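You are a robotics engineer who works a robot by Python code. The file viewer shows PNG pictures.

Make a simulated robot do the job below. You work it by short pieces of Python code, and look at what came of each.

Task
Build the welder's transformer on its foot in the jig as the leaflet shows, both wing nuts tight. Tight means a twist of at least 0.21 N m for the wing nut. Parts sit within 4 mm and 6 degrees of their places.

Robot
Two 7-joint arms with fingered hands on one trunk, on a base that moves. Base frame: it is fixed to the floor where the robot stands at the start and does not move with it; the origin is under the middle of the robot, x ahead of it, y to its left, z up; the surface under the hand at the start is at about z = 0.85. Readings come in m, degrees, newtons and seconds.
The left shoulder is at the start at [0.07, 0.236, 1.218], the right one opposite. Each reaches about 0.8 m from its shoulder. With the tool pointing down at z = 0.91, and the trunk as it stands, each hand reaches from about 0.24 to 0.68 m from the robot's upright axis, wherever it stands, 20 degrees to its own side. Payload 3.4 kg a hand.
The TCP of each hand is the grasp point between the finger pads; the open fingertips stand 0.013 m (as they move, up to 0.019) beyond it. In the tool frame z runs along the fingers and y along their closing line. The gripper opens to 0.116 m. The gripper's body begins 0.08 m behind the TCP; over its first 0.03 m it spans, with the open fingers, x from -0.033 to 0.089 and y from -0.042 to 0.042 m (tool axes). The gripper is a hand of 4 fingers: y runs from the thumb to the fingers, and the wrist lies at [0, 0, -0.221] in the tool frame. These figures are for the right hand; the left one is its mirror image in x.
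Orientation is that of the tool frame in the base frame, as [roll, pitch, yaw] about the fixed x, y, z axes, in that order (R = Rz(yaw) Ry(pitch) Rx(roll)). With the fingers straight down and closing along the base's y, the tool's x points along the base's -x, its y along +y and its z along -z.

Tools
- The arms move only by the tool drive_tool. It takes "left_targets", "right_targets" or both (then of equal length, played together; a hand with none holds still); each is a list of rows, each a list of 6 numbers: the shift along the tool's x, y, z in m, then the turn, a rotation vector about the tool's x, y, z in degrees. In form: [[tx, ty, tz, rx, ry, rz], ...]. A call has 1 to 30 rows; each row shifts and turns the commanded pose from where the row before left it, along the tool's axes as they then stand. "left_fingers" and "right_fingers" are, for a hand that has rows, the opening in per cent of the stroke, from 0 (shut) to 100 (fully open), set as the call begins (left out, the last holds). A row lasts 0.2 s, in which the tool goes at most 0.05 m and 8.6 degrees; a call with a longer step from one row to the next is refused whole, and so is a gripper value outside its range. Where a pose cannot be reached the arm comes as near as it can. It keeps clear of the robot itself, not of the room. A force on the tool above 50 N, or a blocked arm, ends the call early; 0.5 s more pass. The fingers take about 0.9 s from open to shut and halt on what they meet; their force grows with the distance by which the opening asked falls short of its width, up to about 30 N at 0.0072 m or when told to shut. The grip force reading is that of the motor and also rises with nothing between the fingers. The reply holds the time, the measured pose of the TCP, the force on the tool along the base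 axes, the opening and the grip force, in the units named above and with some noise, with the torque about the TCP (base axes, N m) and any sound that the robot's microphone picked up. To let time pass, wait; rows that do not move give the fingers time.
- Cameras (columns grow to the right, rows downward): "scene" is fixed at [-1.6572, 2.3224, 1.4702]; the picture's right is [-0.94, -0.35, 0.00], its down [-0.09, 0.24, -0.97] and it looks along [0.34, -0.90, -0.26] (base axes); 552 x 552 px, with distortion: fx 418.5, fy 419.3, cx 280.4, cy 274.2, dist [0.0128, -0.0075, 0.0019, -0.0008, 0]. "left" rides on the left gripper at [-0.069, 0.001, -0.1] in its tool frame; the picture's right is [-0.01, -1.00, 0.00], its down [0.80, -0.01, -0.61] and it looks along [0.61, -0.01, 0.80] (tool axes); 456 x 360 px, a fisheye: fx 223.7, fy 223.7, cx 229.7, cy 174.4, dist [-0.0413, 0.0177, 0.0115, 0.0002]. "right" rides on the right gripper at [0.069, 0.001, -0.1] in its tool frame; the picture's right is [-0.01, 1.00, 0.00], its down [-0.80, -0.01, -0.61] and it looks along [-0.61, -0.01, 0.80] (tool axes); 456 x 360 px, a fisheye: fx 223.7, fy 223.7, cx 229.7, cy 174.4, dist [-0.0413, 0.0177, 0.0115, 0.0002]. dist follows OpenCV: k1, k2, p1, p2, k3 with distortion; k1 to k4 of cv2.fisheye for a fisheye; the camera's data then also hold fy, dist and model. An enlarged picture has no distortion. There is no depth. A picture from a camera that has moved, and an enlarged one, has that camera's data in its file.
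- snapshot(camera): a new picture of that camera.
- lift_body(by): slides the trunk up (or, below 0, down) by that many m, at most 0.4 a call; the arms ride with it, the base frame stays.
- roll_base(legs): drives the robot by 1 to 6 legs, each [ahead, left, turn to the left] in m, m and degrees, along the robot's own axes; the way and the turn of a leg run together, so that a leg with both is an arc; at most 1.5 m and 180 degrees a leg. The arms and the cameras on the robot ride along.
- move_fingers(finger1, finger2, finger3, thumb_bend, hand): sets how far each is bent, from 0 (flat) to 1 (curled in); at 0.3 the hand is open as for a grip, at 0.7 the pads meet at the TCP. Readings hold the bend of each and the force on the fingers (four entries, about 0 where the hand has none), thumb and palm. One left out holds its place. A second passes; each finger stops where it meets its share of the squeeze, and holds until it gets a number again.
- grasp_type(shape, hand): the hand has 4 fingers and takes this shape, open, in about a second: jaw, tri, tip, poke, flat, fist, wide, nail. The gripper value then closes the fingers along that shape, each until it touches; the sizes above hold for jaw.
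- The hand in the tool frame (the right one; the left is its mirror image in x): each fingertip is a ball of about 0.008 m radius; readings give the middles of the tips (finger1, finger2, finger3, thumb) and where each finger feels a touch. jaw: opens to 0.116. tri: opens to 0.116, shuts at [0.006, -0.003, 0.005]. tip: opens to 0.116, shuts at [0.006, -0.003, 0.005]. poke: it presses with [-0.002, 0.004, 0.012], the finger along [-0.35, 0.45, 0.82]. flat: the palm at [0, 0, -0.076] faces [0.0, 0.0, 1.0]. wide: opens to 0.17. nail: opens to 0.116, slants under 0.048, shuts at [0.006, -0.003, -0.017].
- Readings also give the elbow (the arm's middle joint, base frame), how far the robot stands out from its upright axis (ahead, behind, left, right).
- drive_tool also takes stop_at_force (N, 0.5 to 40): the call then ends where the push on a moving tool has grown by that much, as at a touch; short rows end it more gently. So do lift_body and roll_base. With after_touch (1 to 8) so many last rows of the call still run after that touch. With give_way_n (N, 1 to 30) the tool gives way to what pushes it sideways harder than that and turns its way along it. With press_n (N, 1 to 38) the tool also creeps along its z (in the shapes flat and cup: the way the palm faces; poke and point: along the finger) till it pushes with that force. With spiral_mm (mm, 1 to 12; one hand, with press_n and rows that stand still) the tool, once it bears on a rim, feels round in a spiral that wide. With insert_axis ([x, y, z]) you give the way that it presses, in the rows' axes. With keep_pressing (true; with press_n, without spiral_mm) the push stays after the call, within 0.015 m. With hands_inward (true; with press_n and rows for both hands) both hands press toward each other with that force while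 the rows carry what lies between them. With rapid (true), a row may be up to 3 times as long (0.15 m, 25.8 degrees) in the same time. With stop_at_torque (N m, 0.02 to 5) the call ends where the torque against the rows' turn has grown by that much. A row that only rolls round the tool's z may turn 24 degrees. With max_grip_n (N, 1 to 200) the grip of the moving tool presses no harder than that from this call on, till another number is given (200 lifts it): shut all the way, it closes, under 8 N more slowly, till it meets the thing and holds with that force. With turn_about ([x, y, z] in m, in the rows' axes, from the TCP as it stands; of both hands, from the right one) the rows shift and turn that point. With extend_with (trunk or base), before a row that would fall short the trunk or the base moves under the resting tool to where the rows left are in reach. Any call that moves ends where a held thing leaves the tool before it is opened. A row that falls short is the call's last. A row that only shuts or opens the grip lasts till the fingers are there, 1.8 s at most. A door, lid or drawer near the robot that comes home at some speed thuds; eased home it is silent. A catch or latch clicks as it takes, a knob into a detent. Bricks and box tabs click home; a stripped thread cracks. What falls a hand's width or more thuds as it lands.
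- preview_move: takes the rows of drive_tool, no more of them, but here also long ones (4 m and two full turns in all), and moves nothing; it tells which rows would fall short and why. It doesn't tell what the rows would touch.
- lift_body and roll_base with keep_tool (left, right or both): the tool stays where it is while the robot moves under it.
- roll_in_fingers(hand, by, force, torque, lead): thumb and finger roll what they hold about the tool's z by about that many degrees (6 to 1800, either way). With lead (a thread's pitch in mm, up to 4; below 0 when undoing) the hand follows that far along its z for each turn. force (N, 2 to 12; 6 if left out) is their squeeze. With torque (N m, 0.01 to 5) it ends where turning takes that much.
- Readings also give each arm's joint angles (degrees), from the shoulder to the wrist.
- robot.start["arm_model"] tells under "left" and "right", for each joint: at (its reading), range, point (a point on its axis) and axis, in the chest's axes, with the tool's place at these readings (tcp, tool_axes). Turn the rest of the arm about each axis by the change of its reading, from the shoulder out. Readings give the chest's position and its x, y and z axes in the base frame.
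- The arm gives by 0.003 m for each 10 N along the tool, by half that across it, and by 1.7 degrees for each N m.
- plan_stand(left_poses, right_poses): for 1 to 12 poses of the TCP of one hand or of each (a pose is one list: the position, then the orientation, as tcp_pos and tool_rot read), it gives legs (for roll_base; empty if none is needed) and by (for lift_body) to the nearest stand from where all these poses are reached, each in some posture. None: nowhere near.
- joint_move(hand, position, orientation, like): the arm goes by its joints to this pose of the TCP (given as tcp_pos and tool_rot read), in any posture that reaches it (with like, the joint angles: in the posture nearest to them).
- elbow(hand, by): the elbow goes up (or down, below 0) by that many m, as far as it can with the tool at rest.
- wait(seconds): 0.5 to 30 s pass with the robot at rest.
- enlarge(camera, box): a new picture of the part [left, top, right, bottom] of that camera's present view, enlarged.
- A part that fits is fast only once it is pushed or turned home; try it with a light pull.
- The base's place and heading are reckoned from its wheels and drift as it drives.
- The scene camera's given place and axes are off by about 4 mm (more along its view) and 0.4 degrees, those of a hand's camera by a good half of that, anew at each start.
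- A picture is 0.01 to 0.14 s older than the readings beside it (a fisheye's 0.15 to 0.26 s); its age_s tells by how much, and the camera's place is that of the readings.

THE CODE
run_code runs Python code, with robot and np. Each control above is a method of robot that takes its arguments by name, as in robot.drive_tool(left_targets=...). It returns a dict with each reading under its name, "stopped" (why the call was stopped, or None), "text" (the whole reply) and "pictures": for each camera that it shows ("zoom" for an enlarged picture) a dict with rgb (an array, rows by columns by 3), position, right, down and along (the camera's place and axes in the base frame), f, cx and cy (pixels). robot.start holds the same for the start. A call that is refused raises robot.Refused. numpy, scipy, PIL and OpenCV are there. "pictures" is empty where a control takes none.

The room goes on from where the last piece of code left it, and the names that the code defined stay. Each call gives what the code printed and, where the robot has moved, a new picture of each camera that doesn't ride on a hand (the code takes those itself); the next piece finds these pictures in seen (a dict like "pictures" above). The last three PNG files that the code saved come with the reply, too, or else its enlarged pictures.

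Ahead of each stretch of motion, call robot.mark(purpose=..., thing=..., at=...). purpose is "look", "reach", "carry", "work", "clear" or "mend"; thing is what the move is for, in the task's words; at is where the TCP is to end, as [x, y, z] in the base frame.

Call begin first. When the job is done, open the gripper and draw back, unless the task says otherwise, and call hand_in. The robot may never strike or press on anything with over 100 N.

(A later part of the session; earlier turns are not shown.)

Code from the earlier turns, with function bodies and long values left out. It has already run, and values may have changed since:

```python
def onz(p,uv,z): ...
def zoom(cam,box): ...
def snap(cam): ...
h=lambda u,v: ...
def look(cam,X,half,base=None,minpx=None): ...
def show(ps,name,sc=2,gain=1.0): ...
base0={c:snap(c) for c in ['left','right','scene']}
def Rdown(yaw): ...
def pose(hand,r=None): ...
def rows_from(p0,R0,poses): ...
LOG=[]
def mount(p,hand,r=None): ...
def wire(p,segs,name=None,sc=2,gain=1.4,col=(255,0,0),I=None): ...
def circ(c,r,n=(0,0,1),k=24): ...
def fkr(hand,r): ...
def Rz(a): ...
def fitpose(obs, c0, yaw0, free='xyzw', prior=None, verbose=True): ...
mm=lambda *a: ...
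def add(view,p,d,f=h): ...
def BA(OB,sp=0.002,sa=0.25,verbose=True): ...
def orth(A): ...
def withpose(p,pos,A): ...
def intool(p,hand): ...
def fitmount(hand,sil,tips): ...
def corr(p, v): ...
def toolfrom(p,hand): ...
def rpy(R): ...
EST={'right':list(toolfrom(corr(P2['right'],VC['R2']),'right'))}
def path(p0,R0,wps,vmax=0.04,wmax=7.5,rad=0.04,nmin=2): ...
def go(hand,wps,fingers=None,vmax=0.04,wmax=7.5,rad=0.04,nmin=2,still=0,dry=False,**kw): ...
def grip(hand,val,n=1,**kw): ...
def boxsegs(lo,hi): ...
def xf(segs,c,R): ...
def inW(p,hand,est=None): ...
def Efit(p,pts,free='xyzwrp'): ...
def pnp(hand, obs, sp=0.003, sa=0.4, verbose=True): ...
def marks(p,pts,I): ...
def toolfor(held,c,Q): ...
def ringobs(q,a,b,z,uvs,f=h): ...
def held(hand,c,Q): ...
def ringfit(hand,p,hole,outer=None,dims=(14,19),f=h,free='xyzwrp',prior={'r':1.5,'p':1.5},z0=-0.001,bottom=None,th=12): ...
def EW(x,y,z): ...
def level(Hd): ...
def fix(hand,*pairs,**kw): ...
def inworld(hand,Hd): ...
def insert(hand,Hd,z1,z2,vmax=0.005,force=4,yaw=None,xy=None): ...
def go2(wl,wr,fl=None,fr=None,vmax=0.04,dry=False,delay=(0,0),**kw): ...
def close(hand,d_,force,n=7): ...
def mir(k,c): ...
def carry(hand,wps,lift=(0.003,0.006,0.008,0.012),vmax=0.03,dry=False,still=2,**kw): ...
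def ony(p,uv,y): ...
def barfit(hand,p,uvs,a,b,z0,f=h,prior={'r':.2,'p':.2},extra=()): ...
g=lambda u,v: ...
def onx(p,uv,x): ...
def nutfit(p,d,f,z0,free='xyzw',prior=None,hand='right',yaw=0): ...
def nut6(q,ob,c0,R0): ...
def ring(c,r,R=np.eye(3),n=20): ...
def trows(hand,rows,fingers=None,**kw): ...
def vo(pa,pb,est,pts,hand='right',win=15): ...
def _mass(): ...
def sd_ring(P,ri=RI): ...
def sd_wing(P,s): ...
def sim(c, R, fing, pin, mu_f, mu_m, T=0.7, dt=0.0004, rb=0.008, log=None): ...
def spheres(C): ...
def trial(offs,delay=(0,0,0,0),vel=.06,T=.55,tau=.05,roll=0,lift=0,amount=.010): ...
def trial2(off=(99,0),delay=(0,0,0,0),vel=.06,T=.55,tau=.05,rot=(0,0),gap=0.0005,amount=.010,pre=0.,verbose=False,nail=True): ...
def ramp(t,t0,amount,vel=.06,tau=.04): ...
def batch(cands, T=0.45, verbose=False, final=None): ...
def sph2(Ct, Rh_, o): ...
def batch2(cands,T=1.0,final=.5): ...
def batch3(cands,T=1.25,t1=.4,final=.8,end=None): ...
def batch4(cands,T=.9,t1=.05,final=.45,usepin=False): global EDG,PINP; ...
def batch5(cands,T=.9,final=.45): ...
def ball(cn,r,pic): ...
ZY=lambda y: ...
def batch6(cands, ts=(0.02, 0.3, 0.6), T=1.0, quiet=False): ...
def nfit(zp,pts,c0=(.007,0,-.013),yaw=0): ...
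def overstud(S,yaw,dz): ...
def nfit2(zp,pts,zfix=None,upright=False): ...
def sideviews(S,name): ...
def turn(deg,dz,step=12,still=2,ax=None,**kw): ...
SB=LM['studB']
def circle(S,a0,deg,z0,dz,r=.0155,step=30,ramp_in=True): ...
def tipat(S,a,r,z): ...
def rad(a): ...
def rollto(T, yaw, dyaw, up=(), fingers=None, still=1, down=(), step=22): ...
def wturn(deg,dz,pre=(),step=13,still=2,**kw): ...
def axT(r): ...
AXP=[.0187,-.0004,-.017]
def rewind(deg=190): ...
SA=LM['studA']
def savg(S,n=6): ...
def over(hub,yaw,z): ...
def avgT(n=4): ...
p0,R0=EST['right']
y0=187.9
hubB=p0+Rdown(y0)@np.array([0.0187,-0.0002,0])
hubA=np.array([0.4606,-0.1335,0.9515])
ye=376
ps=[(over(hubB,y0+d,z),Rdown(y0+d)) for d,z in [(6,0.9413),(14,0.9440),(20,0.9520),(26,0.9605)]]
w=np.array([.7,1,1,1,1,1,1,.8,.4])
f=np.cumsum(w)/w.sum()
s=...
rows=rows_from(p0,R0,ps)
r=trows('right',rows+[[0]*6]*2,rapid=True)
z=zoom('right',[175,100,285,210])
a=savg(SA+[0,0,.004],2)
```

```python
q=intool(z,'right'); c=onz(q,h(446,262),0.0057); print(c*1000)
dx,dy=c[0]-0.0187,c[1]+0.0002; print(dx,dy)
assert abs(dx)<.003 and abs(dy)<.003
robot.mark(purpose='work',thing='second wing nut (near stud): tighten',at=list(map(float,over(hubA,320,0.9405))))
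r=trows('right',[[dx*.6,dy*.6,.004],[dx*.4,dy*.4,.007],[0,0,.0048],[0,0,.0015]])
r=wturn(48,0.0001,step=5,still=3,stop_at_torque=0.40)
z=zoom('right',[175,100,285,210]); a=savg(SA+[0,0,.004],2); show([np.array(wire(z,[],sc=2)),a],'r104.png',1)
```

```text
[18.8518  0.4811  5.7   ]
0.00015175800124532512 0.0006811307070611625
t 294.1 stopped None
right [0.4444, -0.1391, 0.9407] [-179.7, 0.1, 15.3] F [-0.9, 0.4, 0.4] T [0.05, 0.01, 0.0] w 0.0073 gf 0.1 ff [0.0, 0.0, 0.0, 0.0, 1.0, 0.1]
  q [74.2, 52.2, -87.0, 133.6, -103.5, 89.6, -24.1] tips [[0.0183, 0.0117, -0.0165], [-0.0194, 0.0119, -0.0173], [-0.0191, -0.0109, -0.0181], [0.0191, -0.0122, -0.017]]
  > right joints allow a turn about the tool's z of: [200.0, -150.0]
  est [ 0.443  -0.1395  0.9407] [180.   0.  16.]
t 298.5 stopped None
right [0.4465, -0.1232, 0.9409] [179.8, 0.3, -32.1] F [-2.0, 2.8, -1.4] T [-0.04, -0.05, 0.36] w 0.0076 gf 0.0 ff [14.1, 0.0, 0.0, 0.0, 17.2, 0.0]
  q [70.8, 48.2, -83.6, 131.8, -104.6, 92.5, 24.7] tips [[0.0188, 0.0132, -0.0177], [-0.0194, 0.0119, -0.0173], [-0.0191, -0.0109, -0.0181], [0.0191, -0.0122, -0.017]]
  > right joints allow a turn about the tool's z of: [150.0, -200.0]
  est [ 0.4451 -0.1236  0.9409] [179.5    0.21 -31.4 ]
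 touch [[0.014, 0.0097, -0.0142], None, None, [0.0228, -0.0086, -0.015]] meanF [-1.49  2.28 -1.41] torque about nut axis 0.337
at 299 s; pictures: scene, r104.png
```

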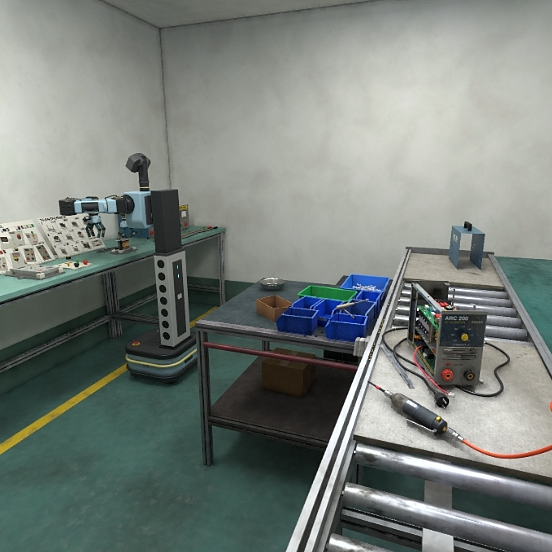

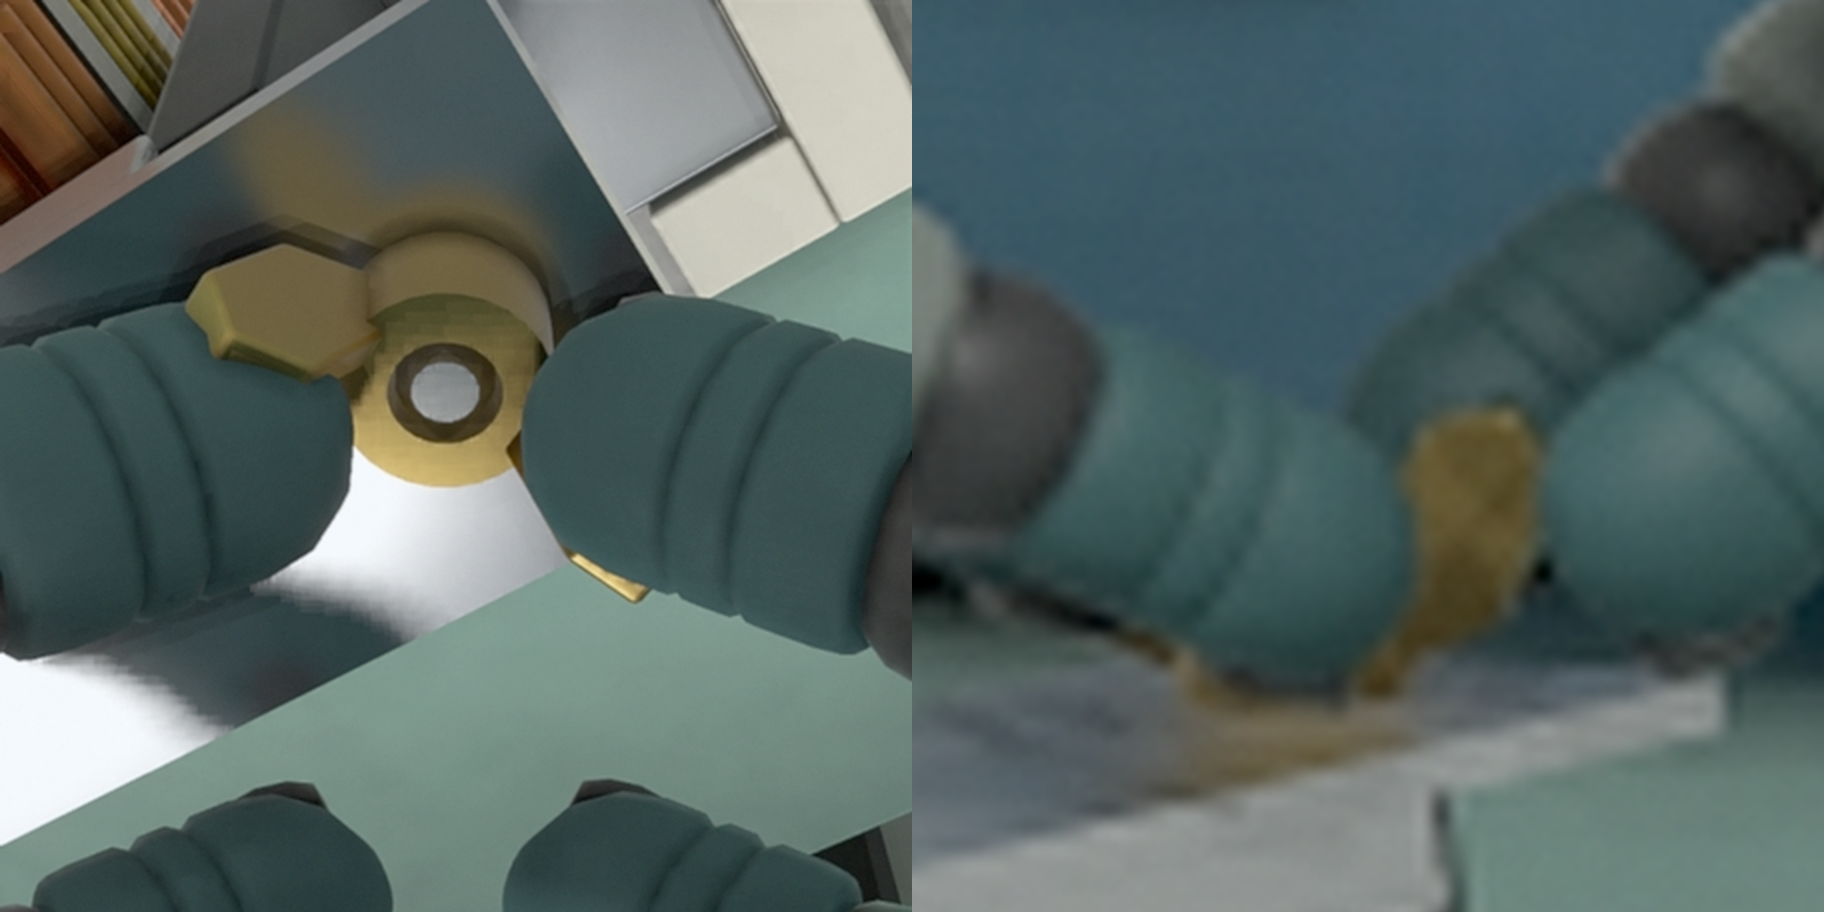

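```python
print([ (L['t'],k,v) for L in LOG for k,v in L.items() if 'sound' in k.lower() or 'heard' in k.lower() or 'micro' in k.lower()])
p0,R0=EST['right']; y0=328.6
hubA=p0+Rdown(y0)@np.array([0.0187,-0.0002,0])
pe=np.array([0.42,-0.235,1.04])
robot.mark(purpose='clear',thing='finished transformer: let go of the wing nut and draw back',at=list(map(float,pe)))
ps=[(over(hubA,y0+d,z),Rdown(y0+d)) for d,z in [(6,0.9410),(13,0.9440),(17,0.9530),(18,0.9670),(18,0.9830)]]
r=trows('right',rows_from(p0,R0,ps))
p1=EST['right'][0]
go('right',[(p1+[0,-.005,.035],342),(pe,310)],dry=True)
r=go('right',[(p1+[0,-.005,.035],342),(pe,310)],fingers=100,vmax=0.03,still=2)
zr=look('right',np.array([0.461,-0.088,0.91]),0.09); zl=look('left',np.array([0.461,-0.088,0.91]),0.09); zs=look('scene',np.array([0.461,-0.088,0.91]),0.08,base0['scene'])
show([zr],'r105.png',2,gain=1.3); show([zl],'r106.png',2,gain=1.3); show([zs],'r107.png',2,gain=1.3)
```

```text
[]
t 300.0 stopped None
right [0.441, -0.1307, 0.9828] [-179.3, -0.2, -14.8] F [-0.3, 0.3, 0.4] T [0.04, 0.01, 0.0] w 0.007 gf 0.0 ff [0.1, 0.0, 0.0, 0.0, 0.1, 0.0]
  q [79.0, 50.7, -81.3, 135.2, -95.2, 94.3, 8.5] tips [[0.0191, 0.0115, -0.0181], [-0.0194, 0.0119, -0.0173], [-0.0191, -0.0109, -0.0181], [0.0185, -0.011, -0.0174]]
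  > right joints allow a turn about the tool's z of: [160.0, -180.0]
  est [ 0.4429 -0.129   0.983 ] [180.    0.  -13.4]
7 every row is in reach
t 302.4 stopped None
right [0.4176, -0.2365, 1.0386] [-179.3, 0.2, -51.6] F [0.6, 0.2, 0.2] T [-0.03, -0.01, 0.04] w 0.1159 gf 0.1 ff [0.1, 0.0, 0.0, 0.1, 0.0, 0.0]
  q [82.3, 78.6, -70.5, 144.1, -81.4, 97.5, 27.4] tips [[0.019, 0.0658, 0.0046], [-0.0192, 0.0669, 0.0054], [-0.0194, -0.0655, 0.0049], [0.0185, -0.0659, 0.0054]]
  > right joints allow a turn about the tool's z of: [140.0, -200.0]
  est [ 0.42  -0.235  1.04 ] [180.   0. -50.]
at 302 s; pictures: scene, r105.png, r106.png, r107.png
```

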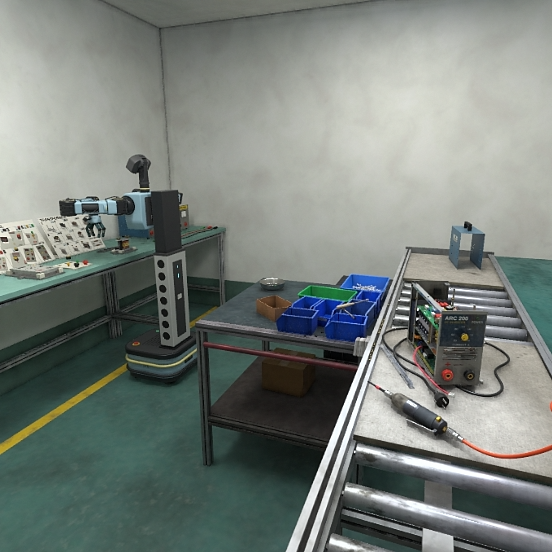

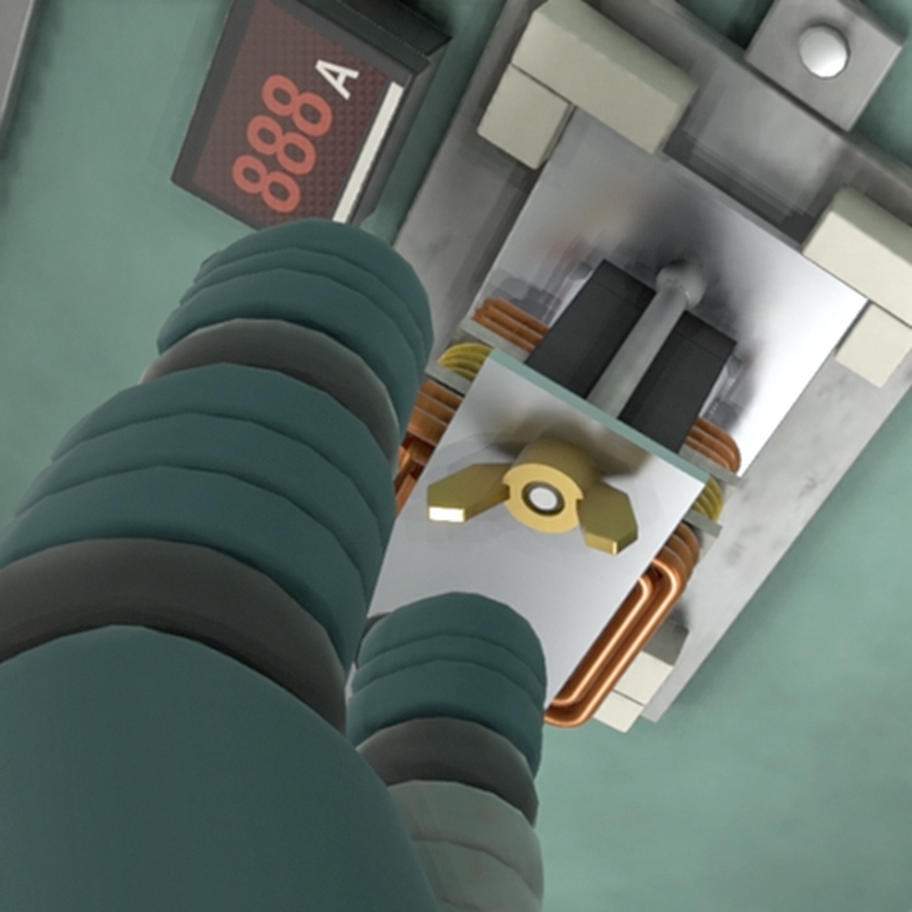

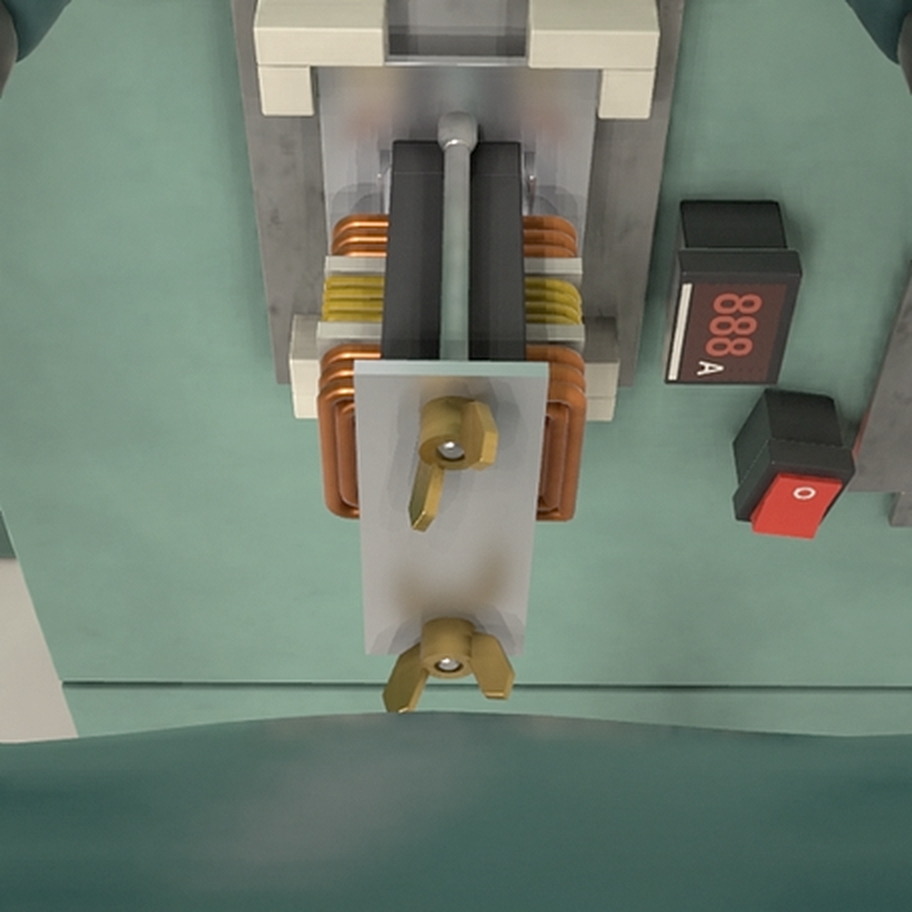

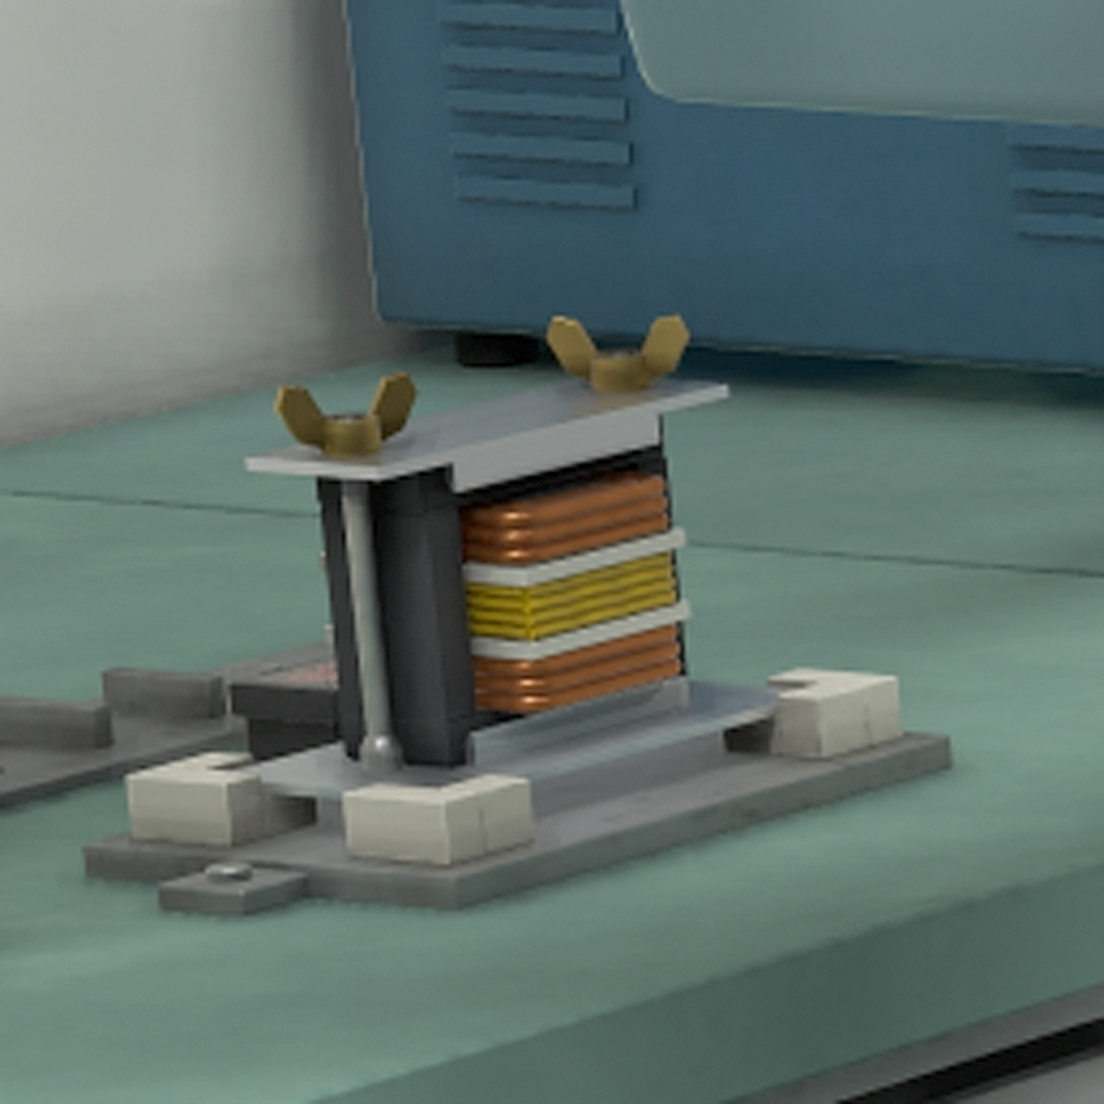

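```python
z1=look('scene',np.array([0.461,-0.088,0.925]),0.045,base0['scene'])
z2=look('left',np.array([0.461,-0.052,0.925]),0.03)
show([np.array(wire(z1,[],sc=1.7,gain=2.0)),np.array(wire(z2,[],sc=2,gain=2.0))],'r108.png',1)
show([snap('left'),snap('right')],'r109.png',2)
zA=look('scene',np.array([0.55,0.0,0.88]),0.38,base0['scene']); show([zA],'r110.png',2.5,gain=1.2)
```

```text
at 302 s; pictures: r108.png, r109.png, r110.png
```

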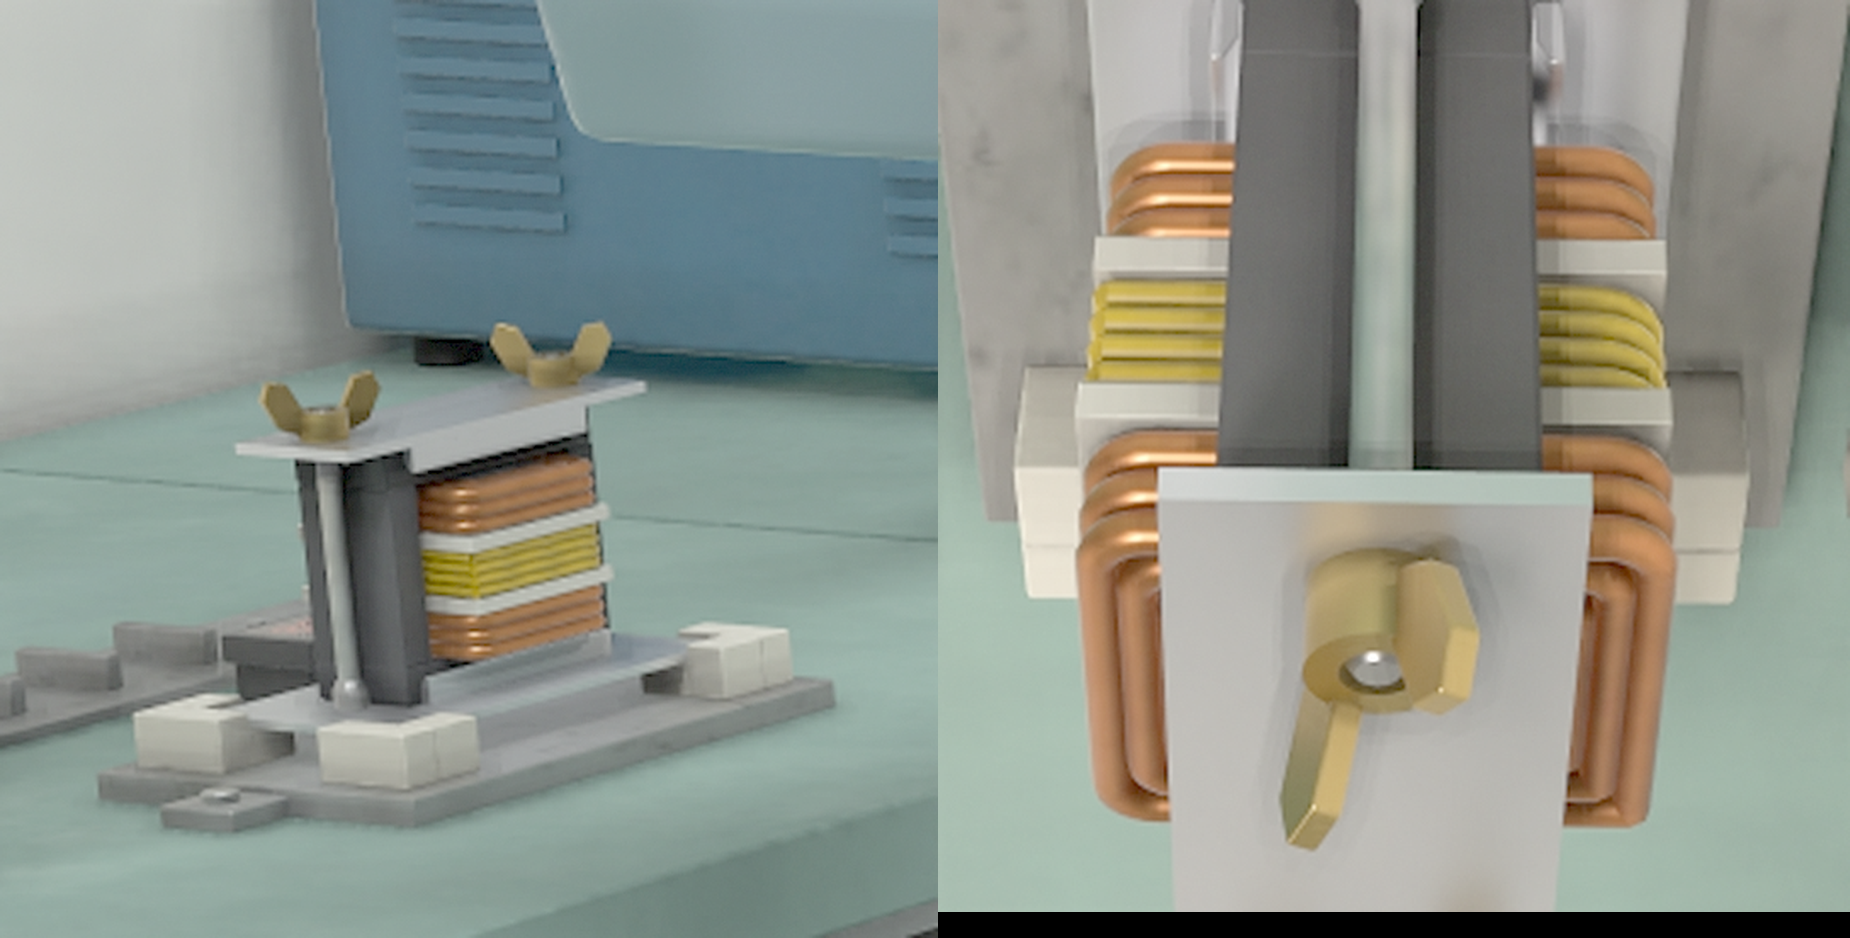

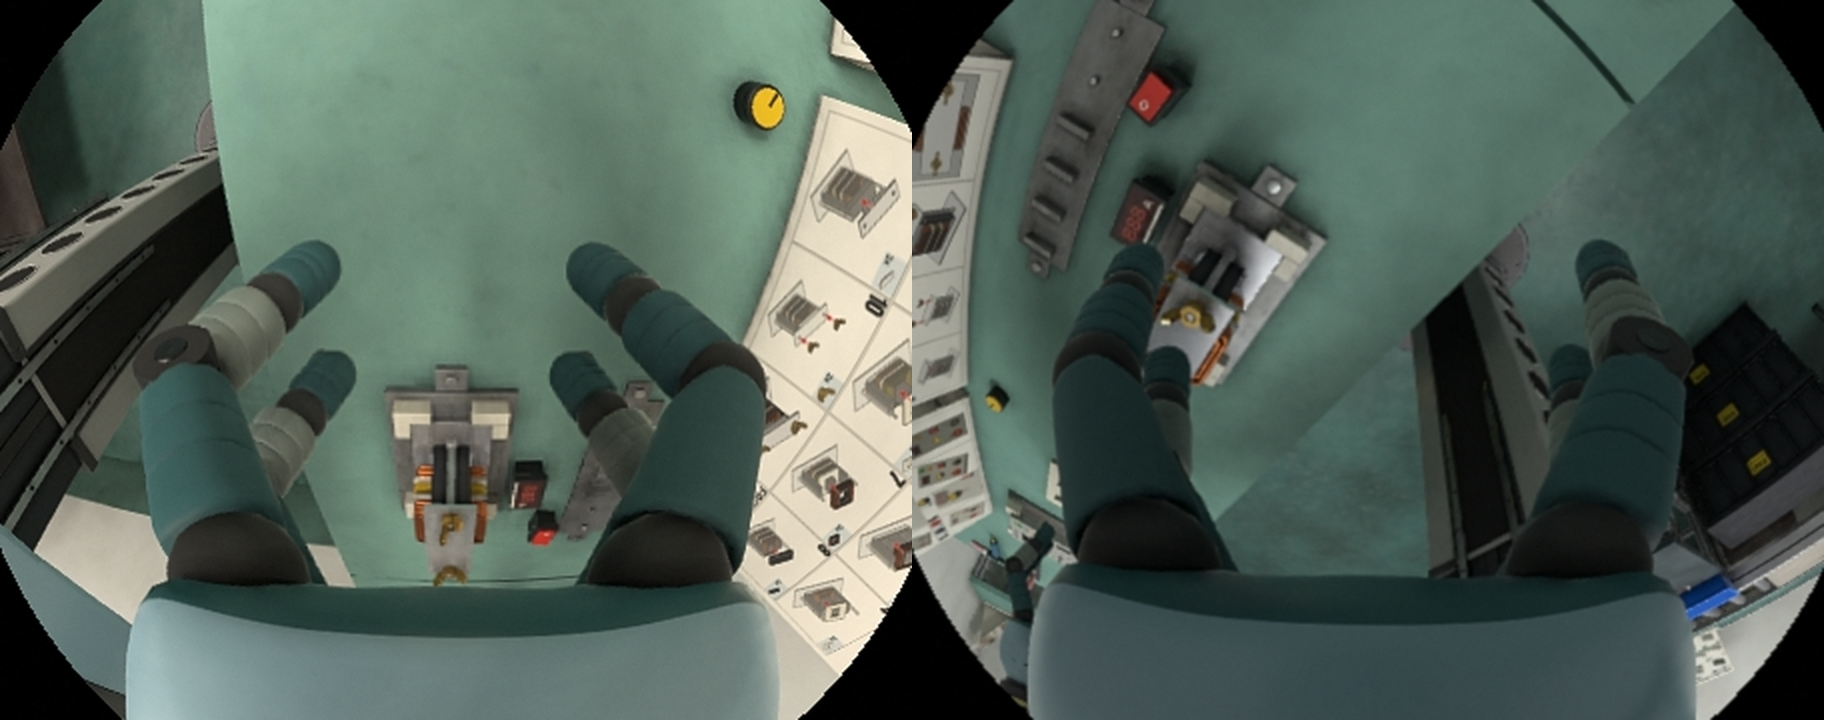

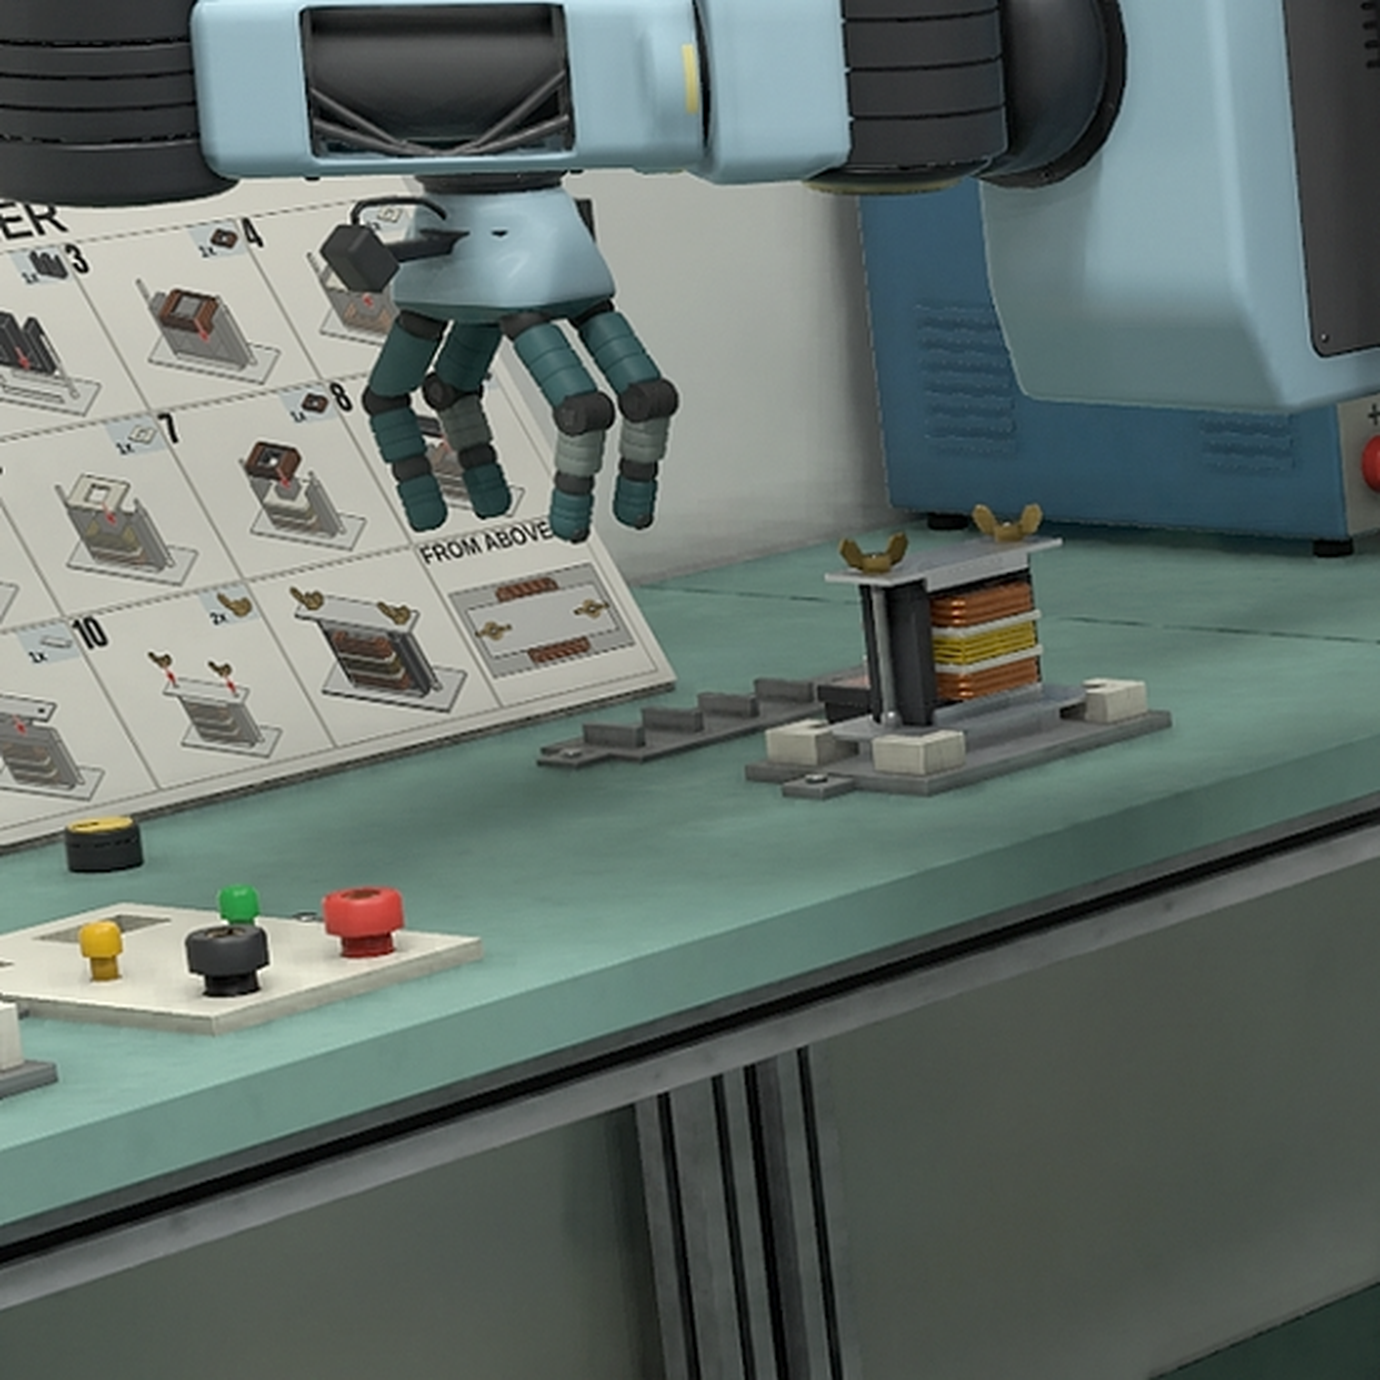

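Request:
hand_in()

```text
Handed in.
```

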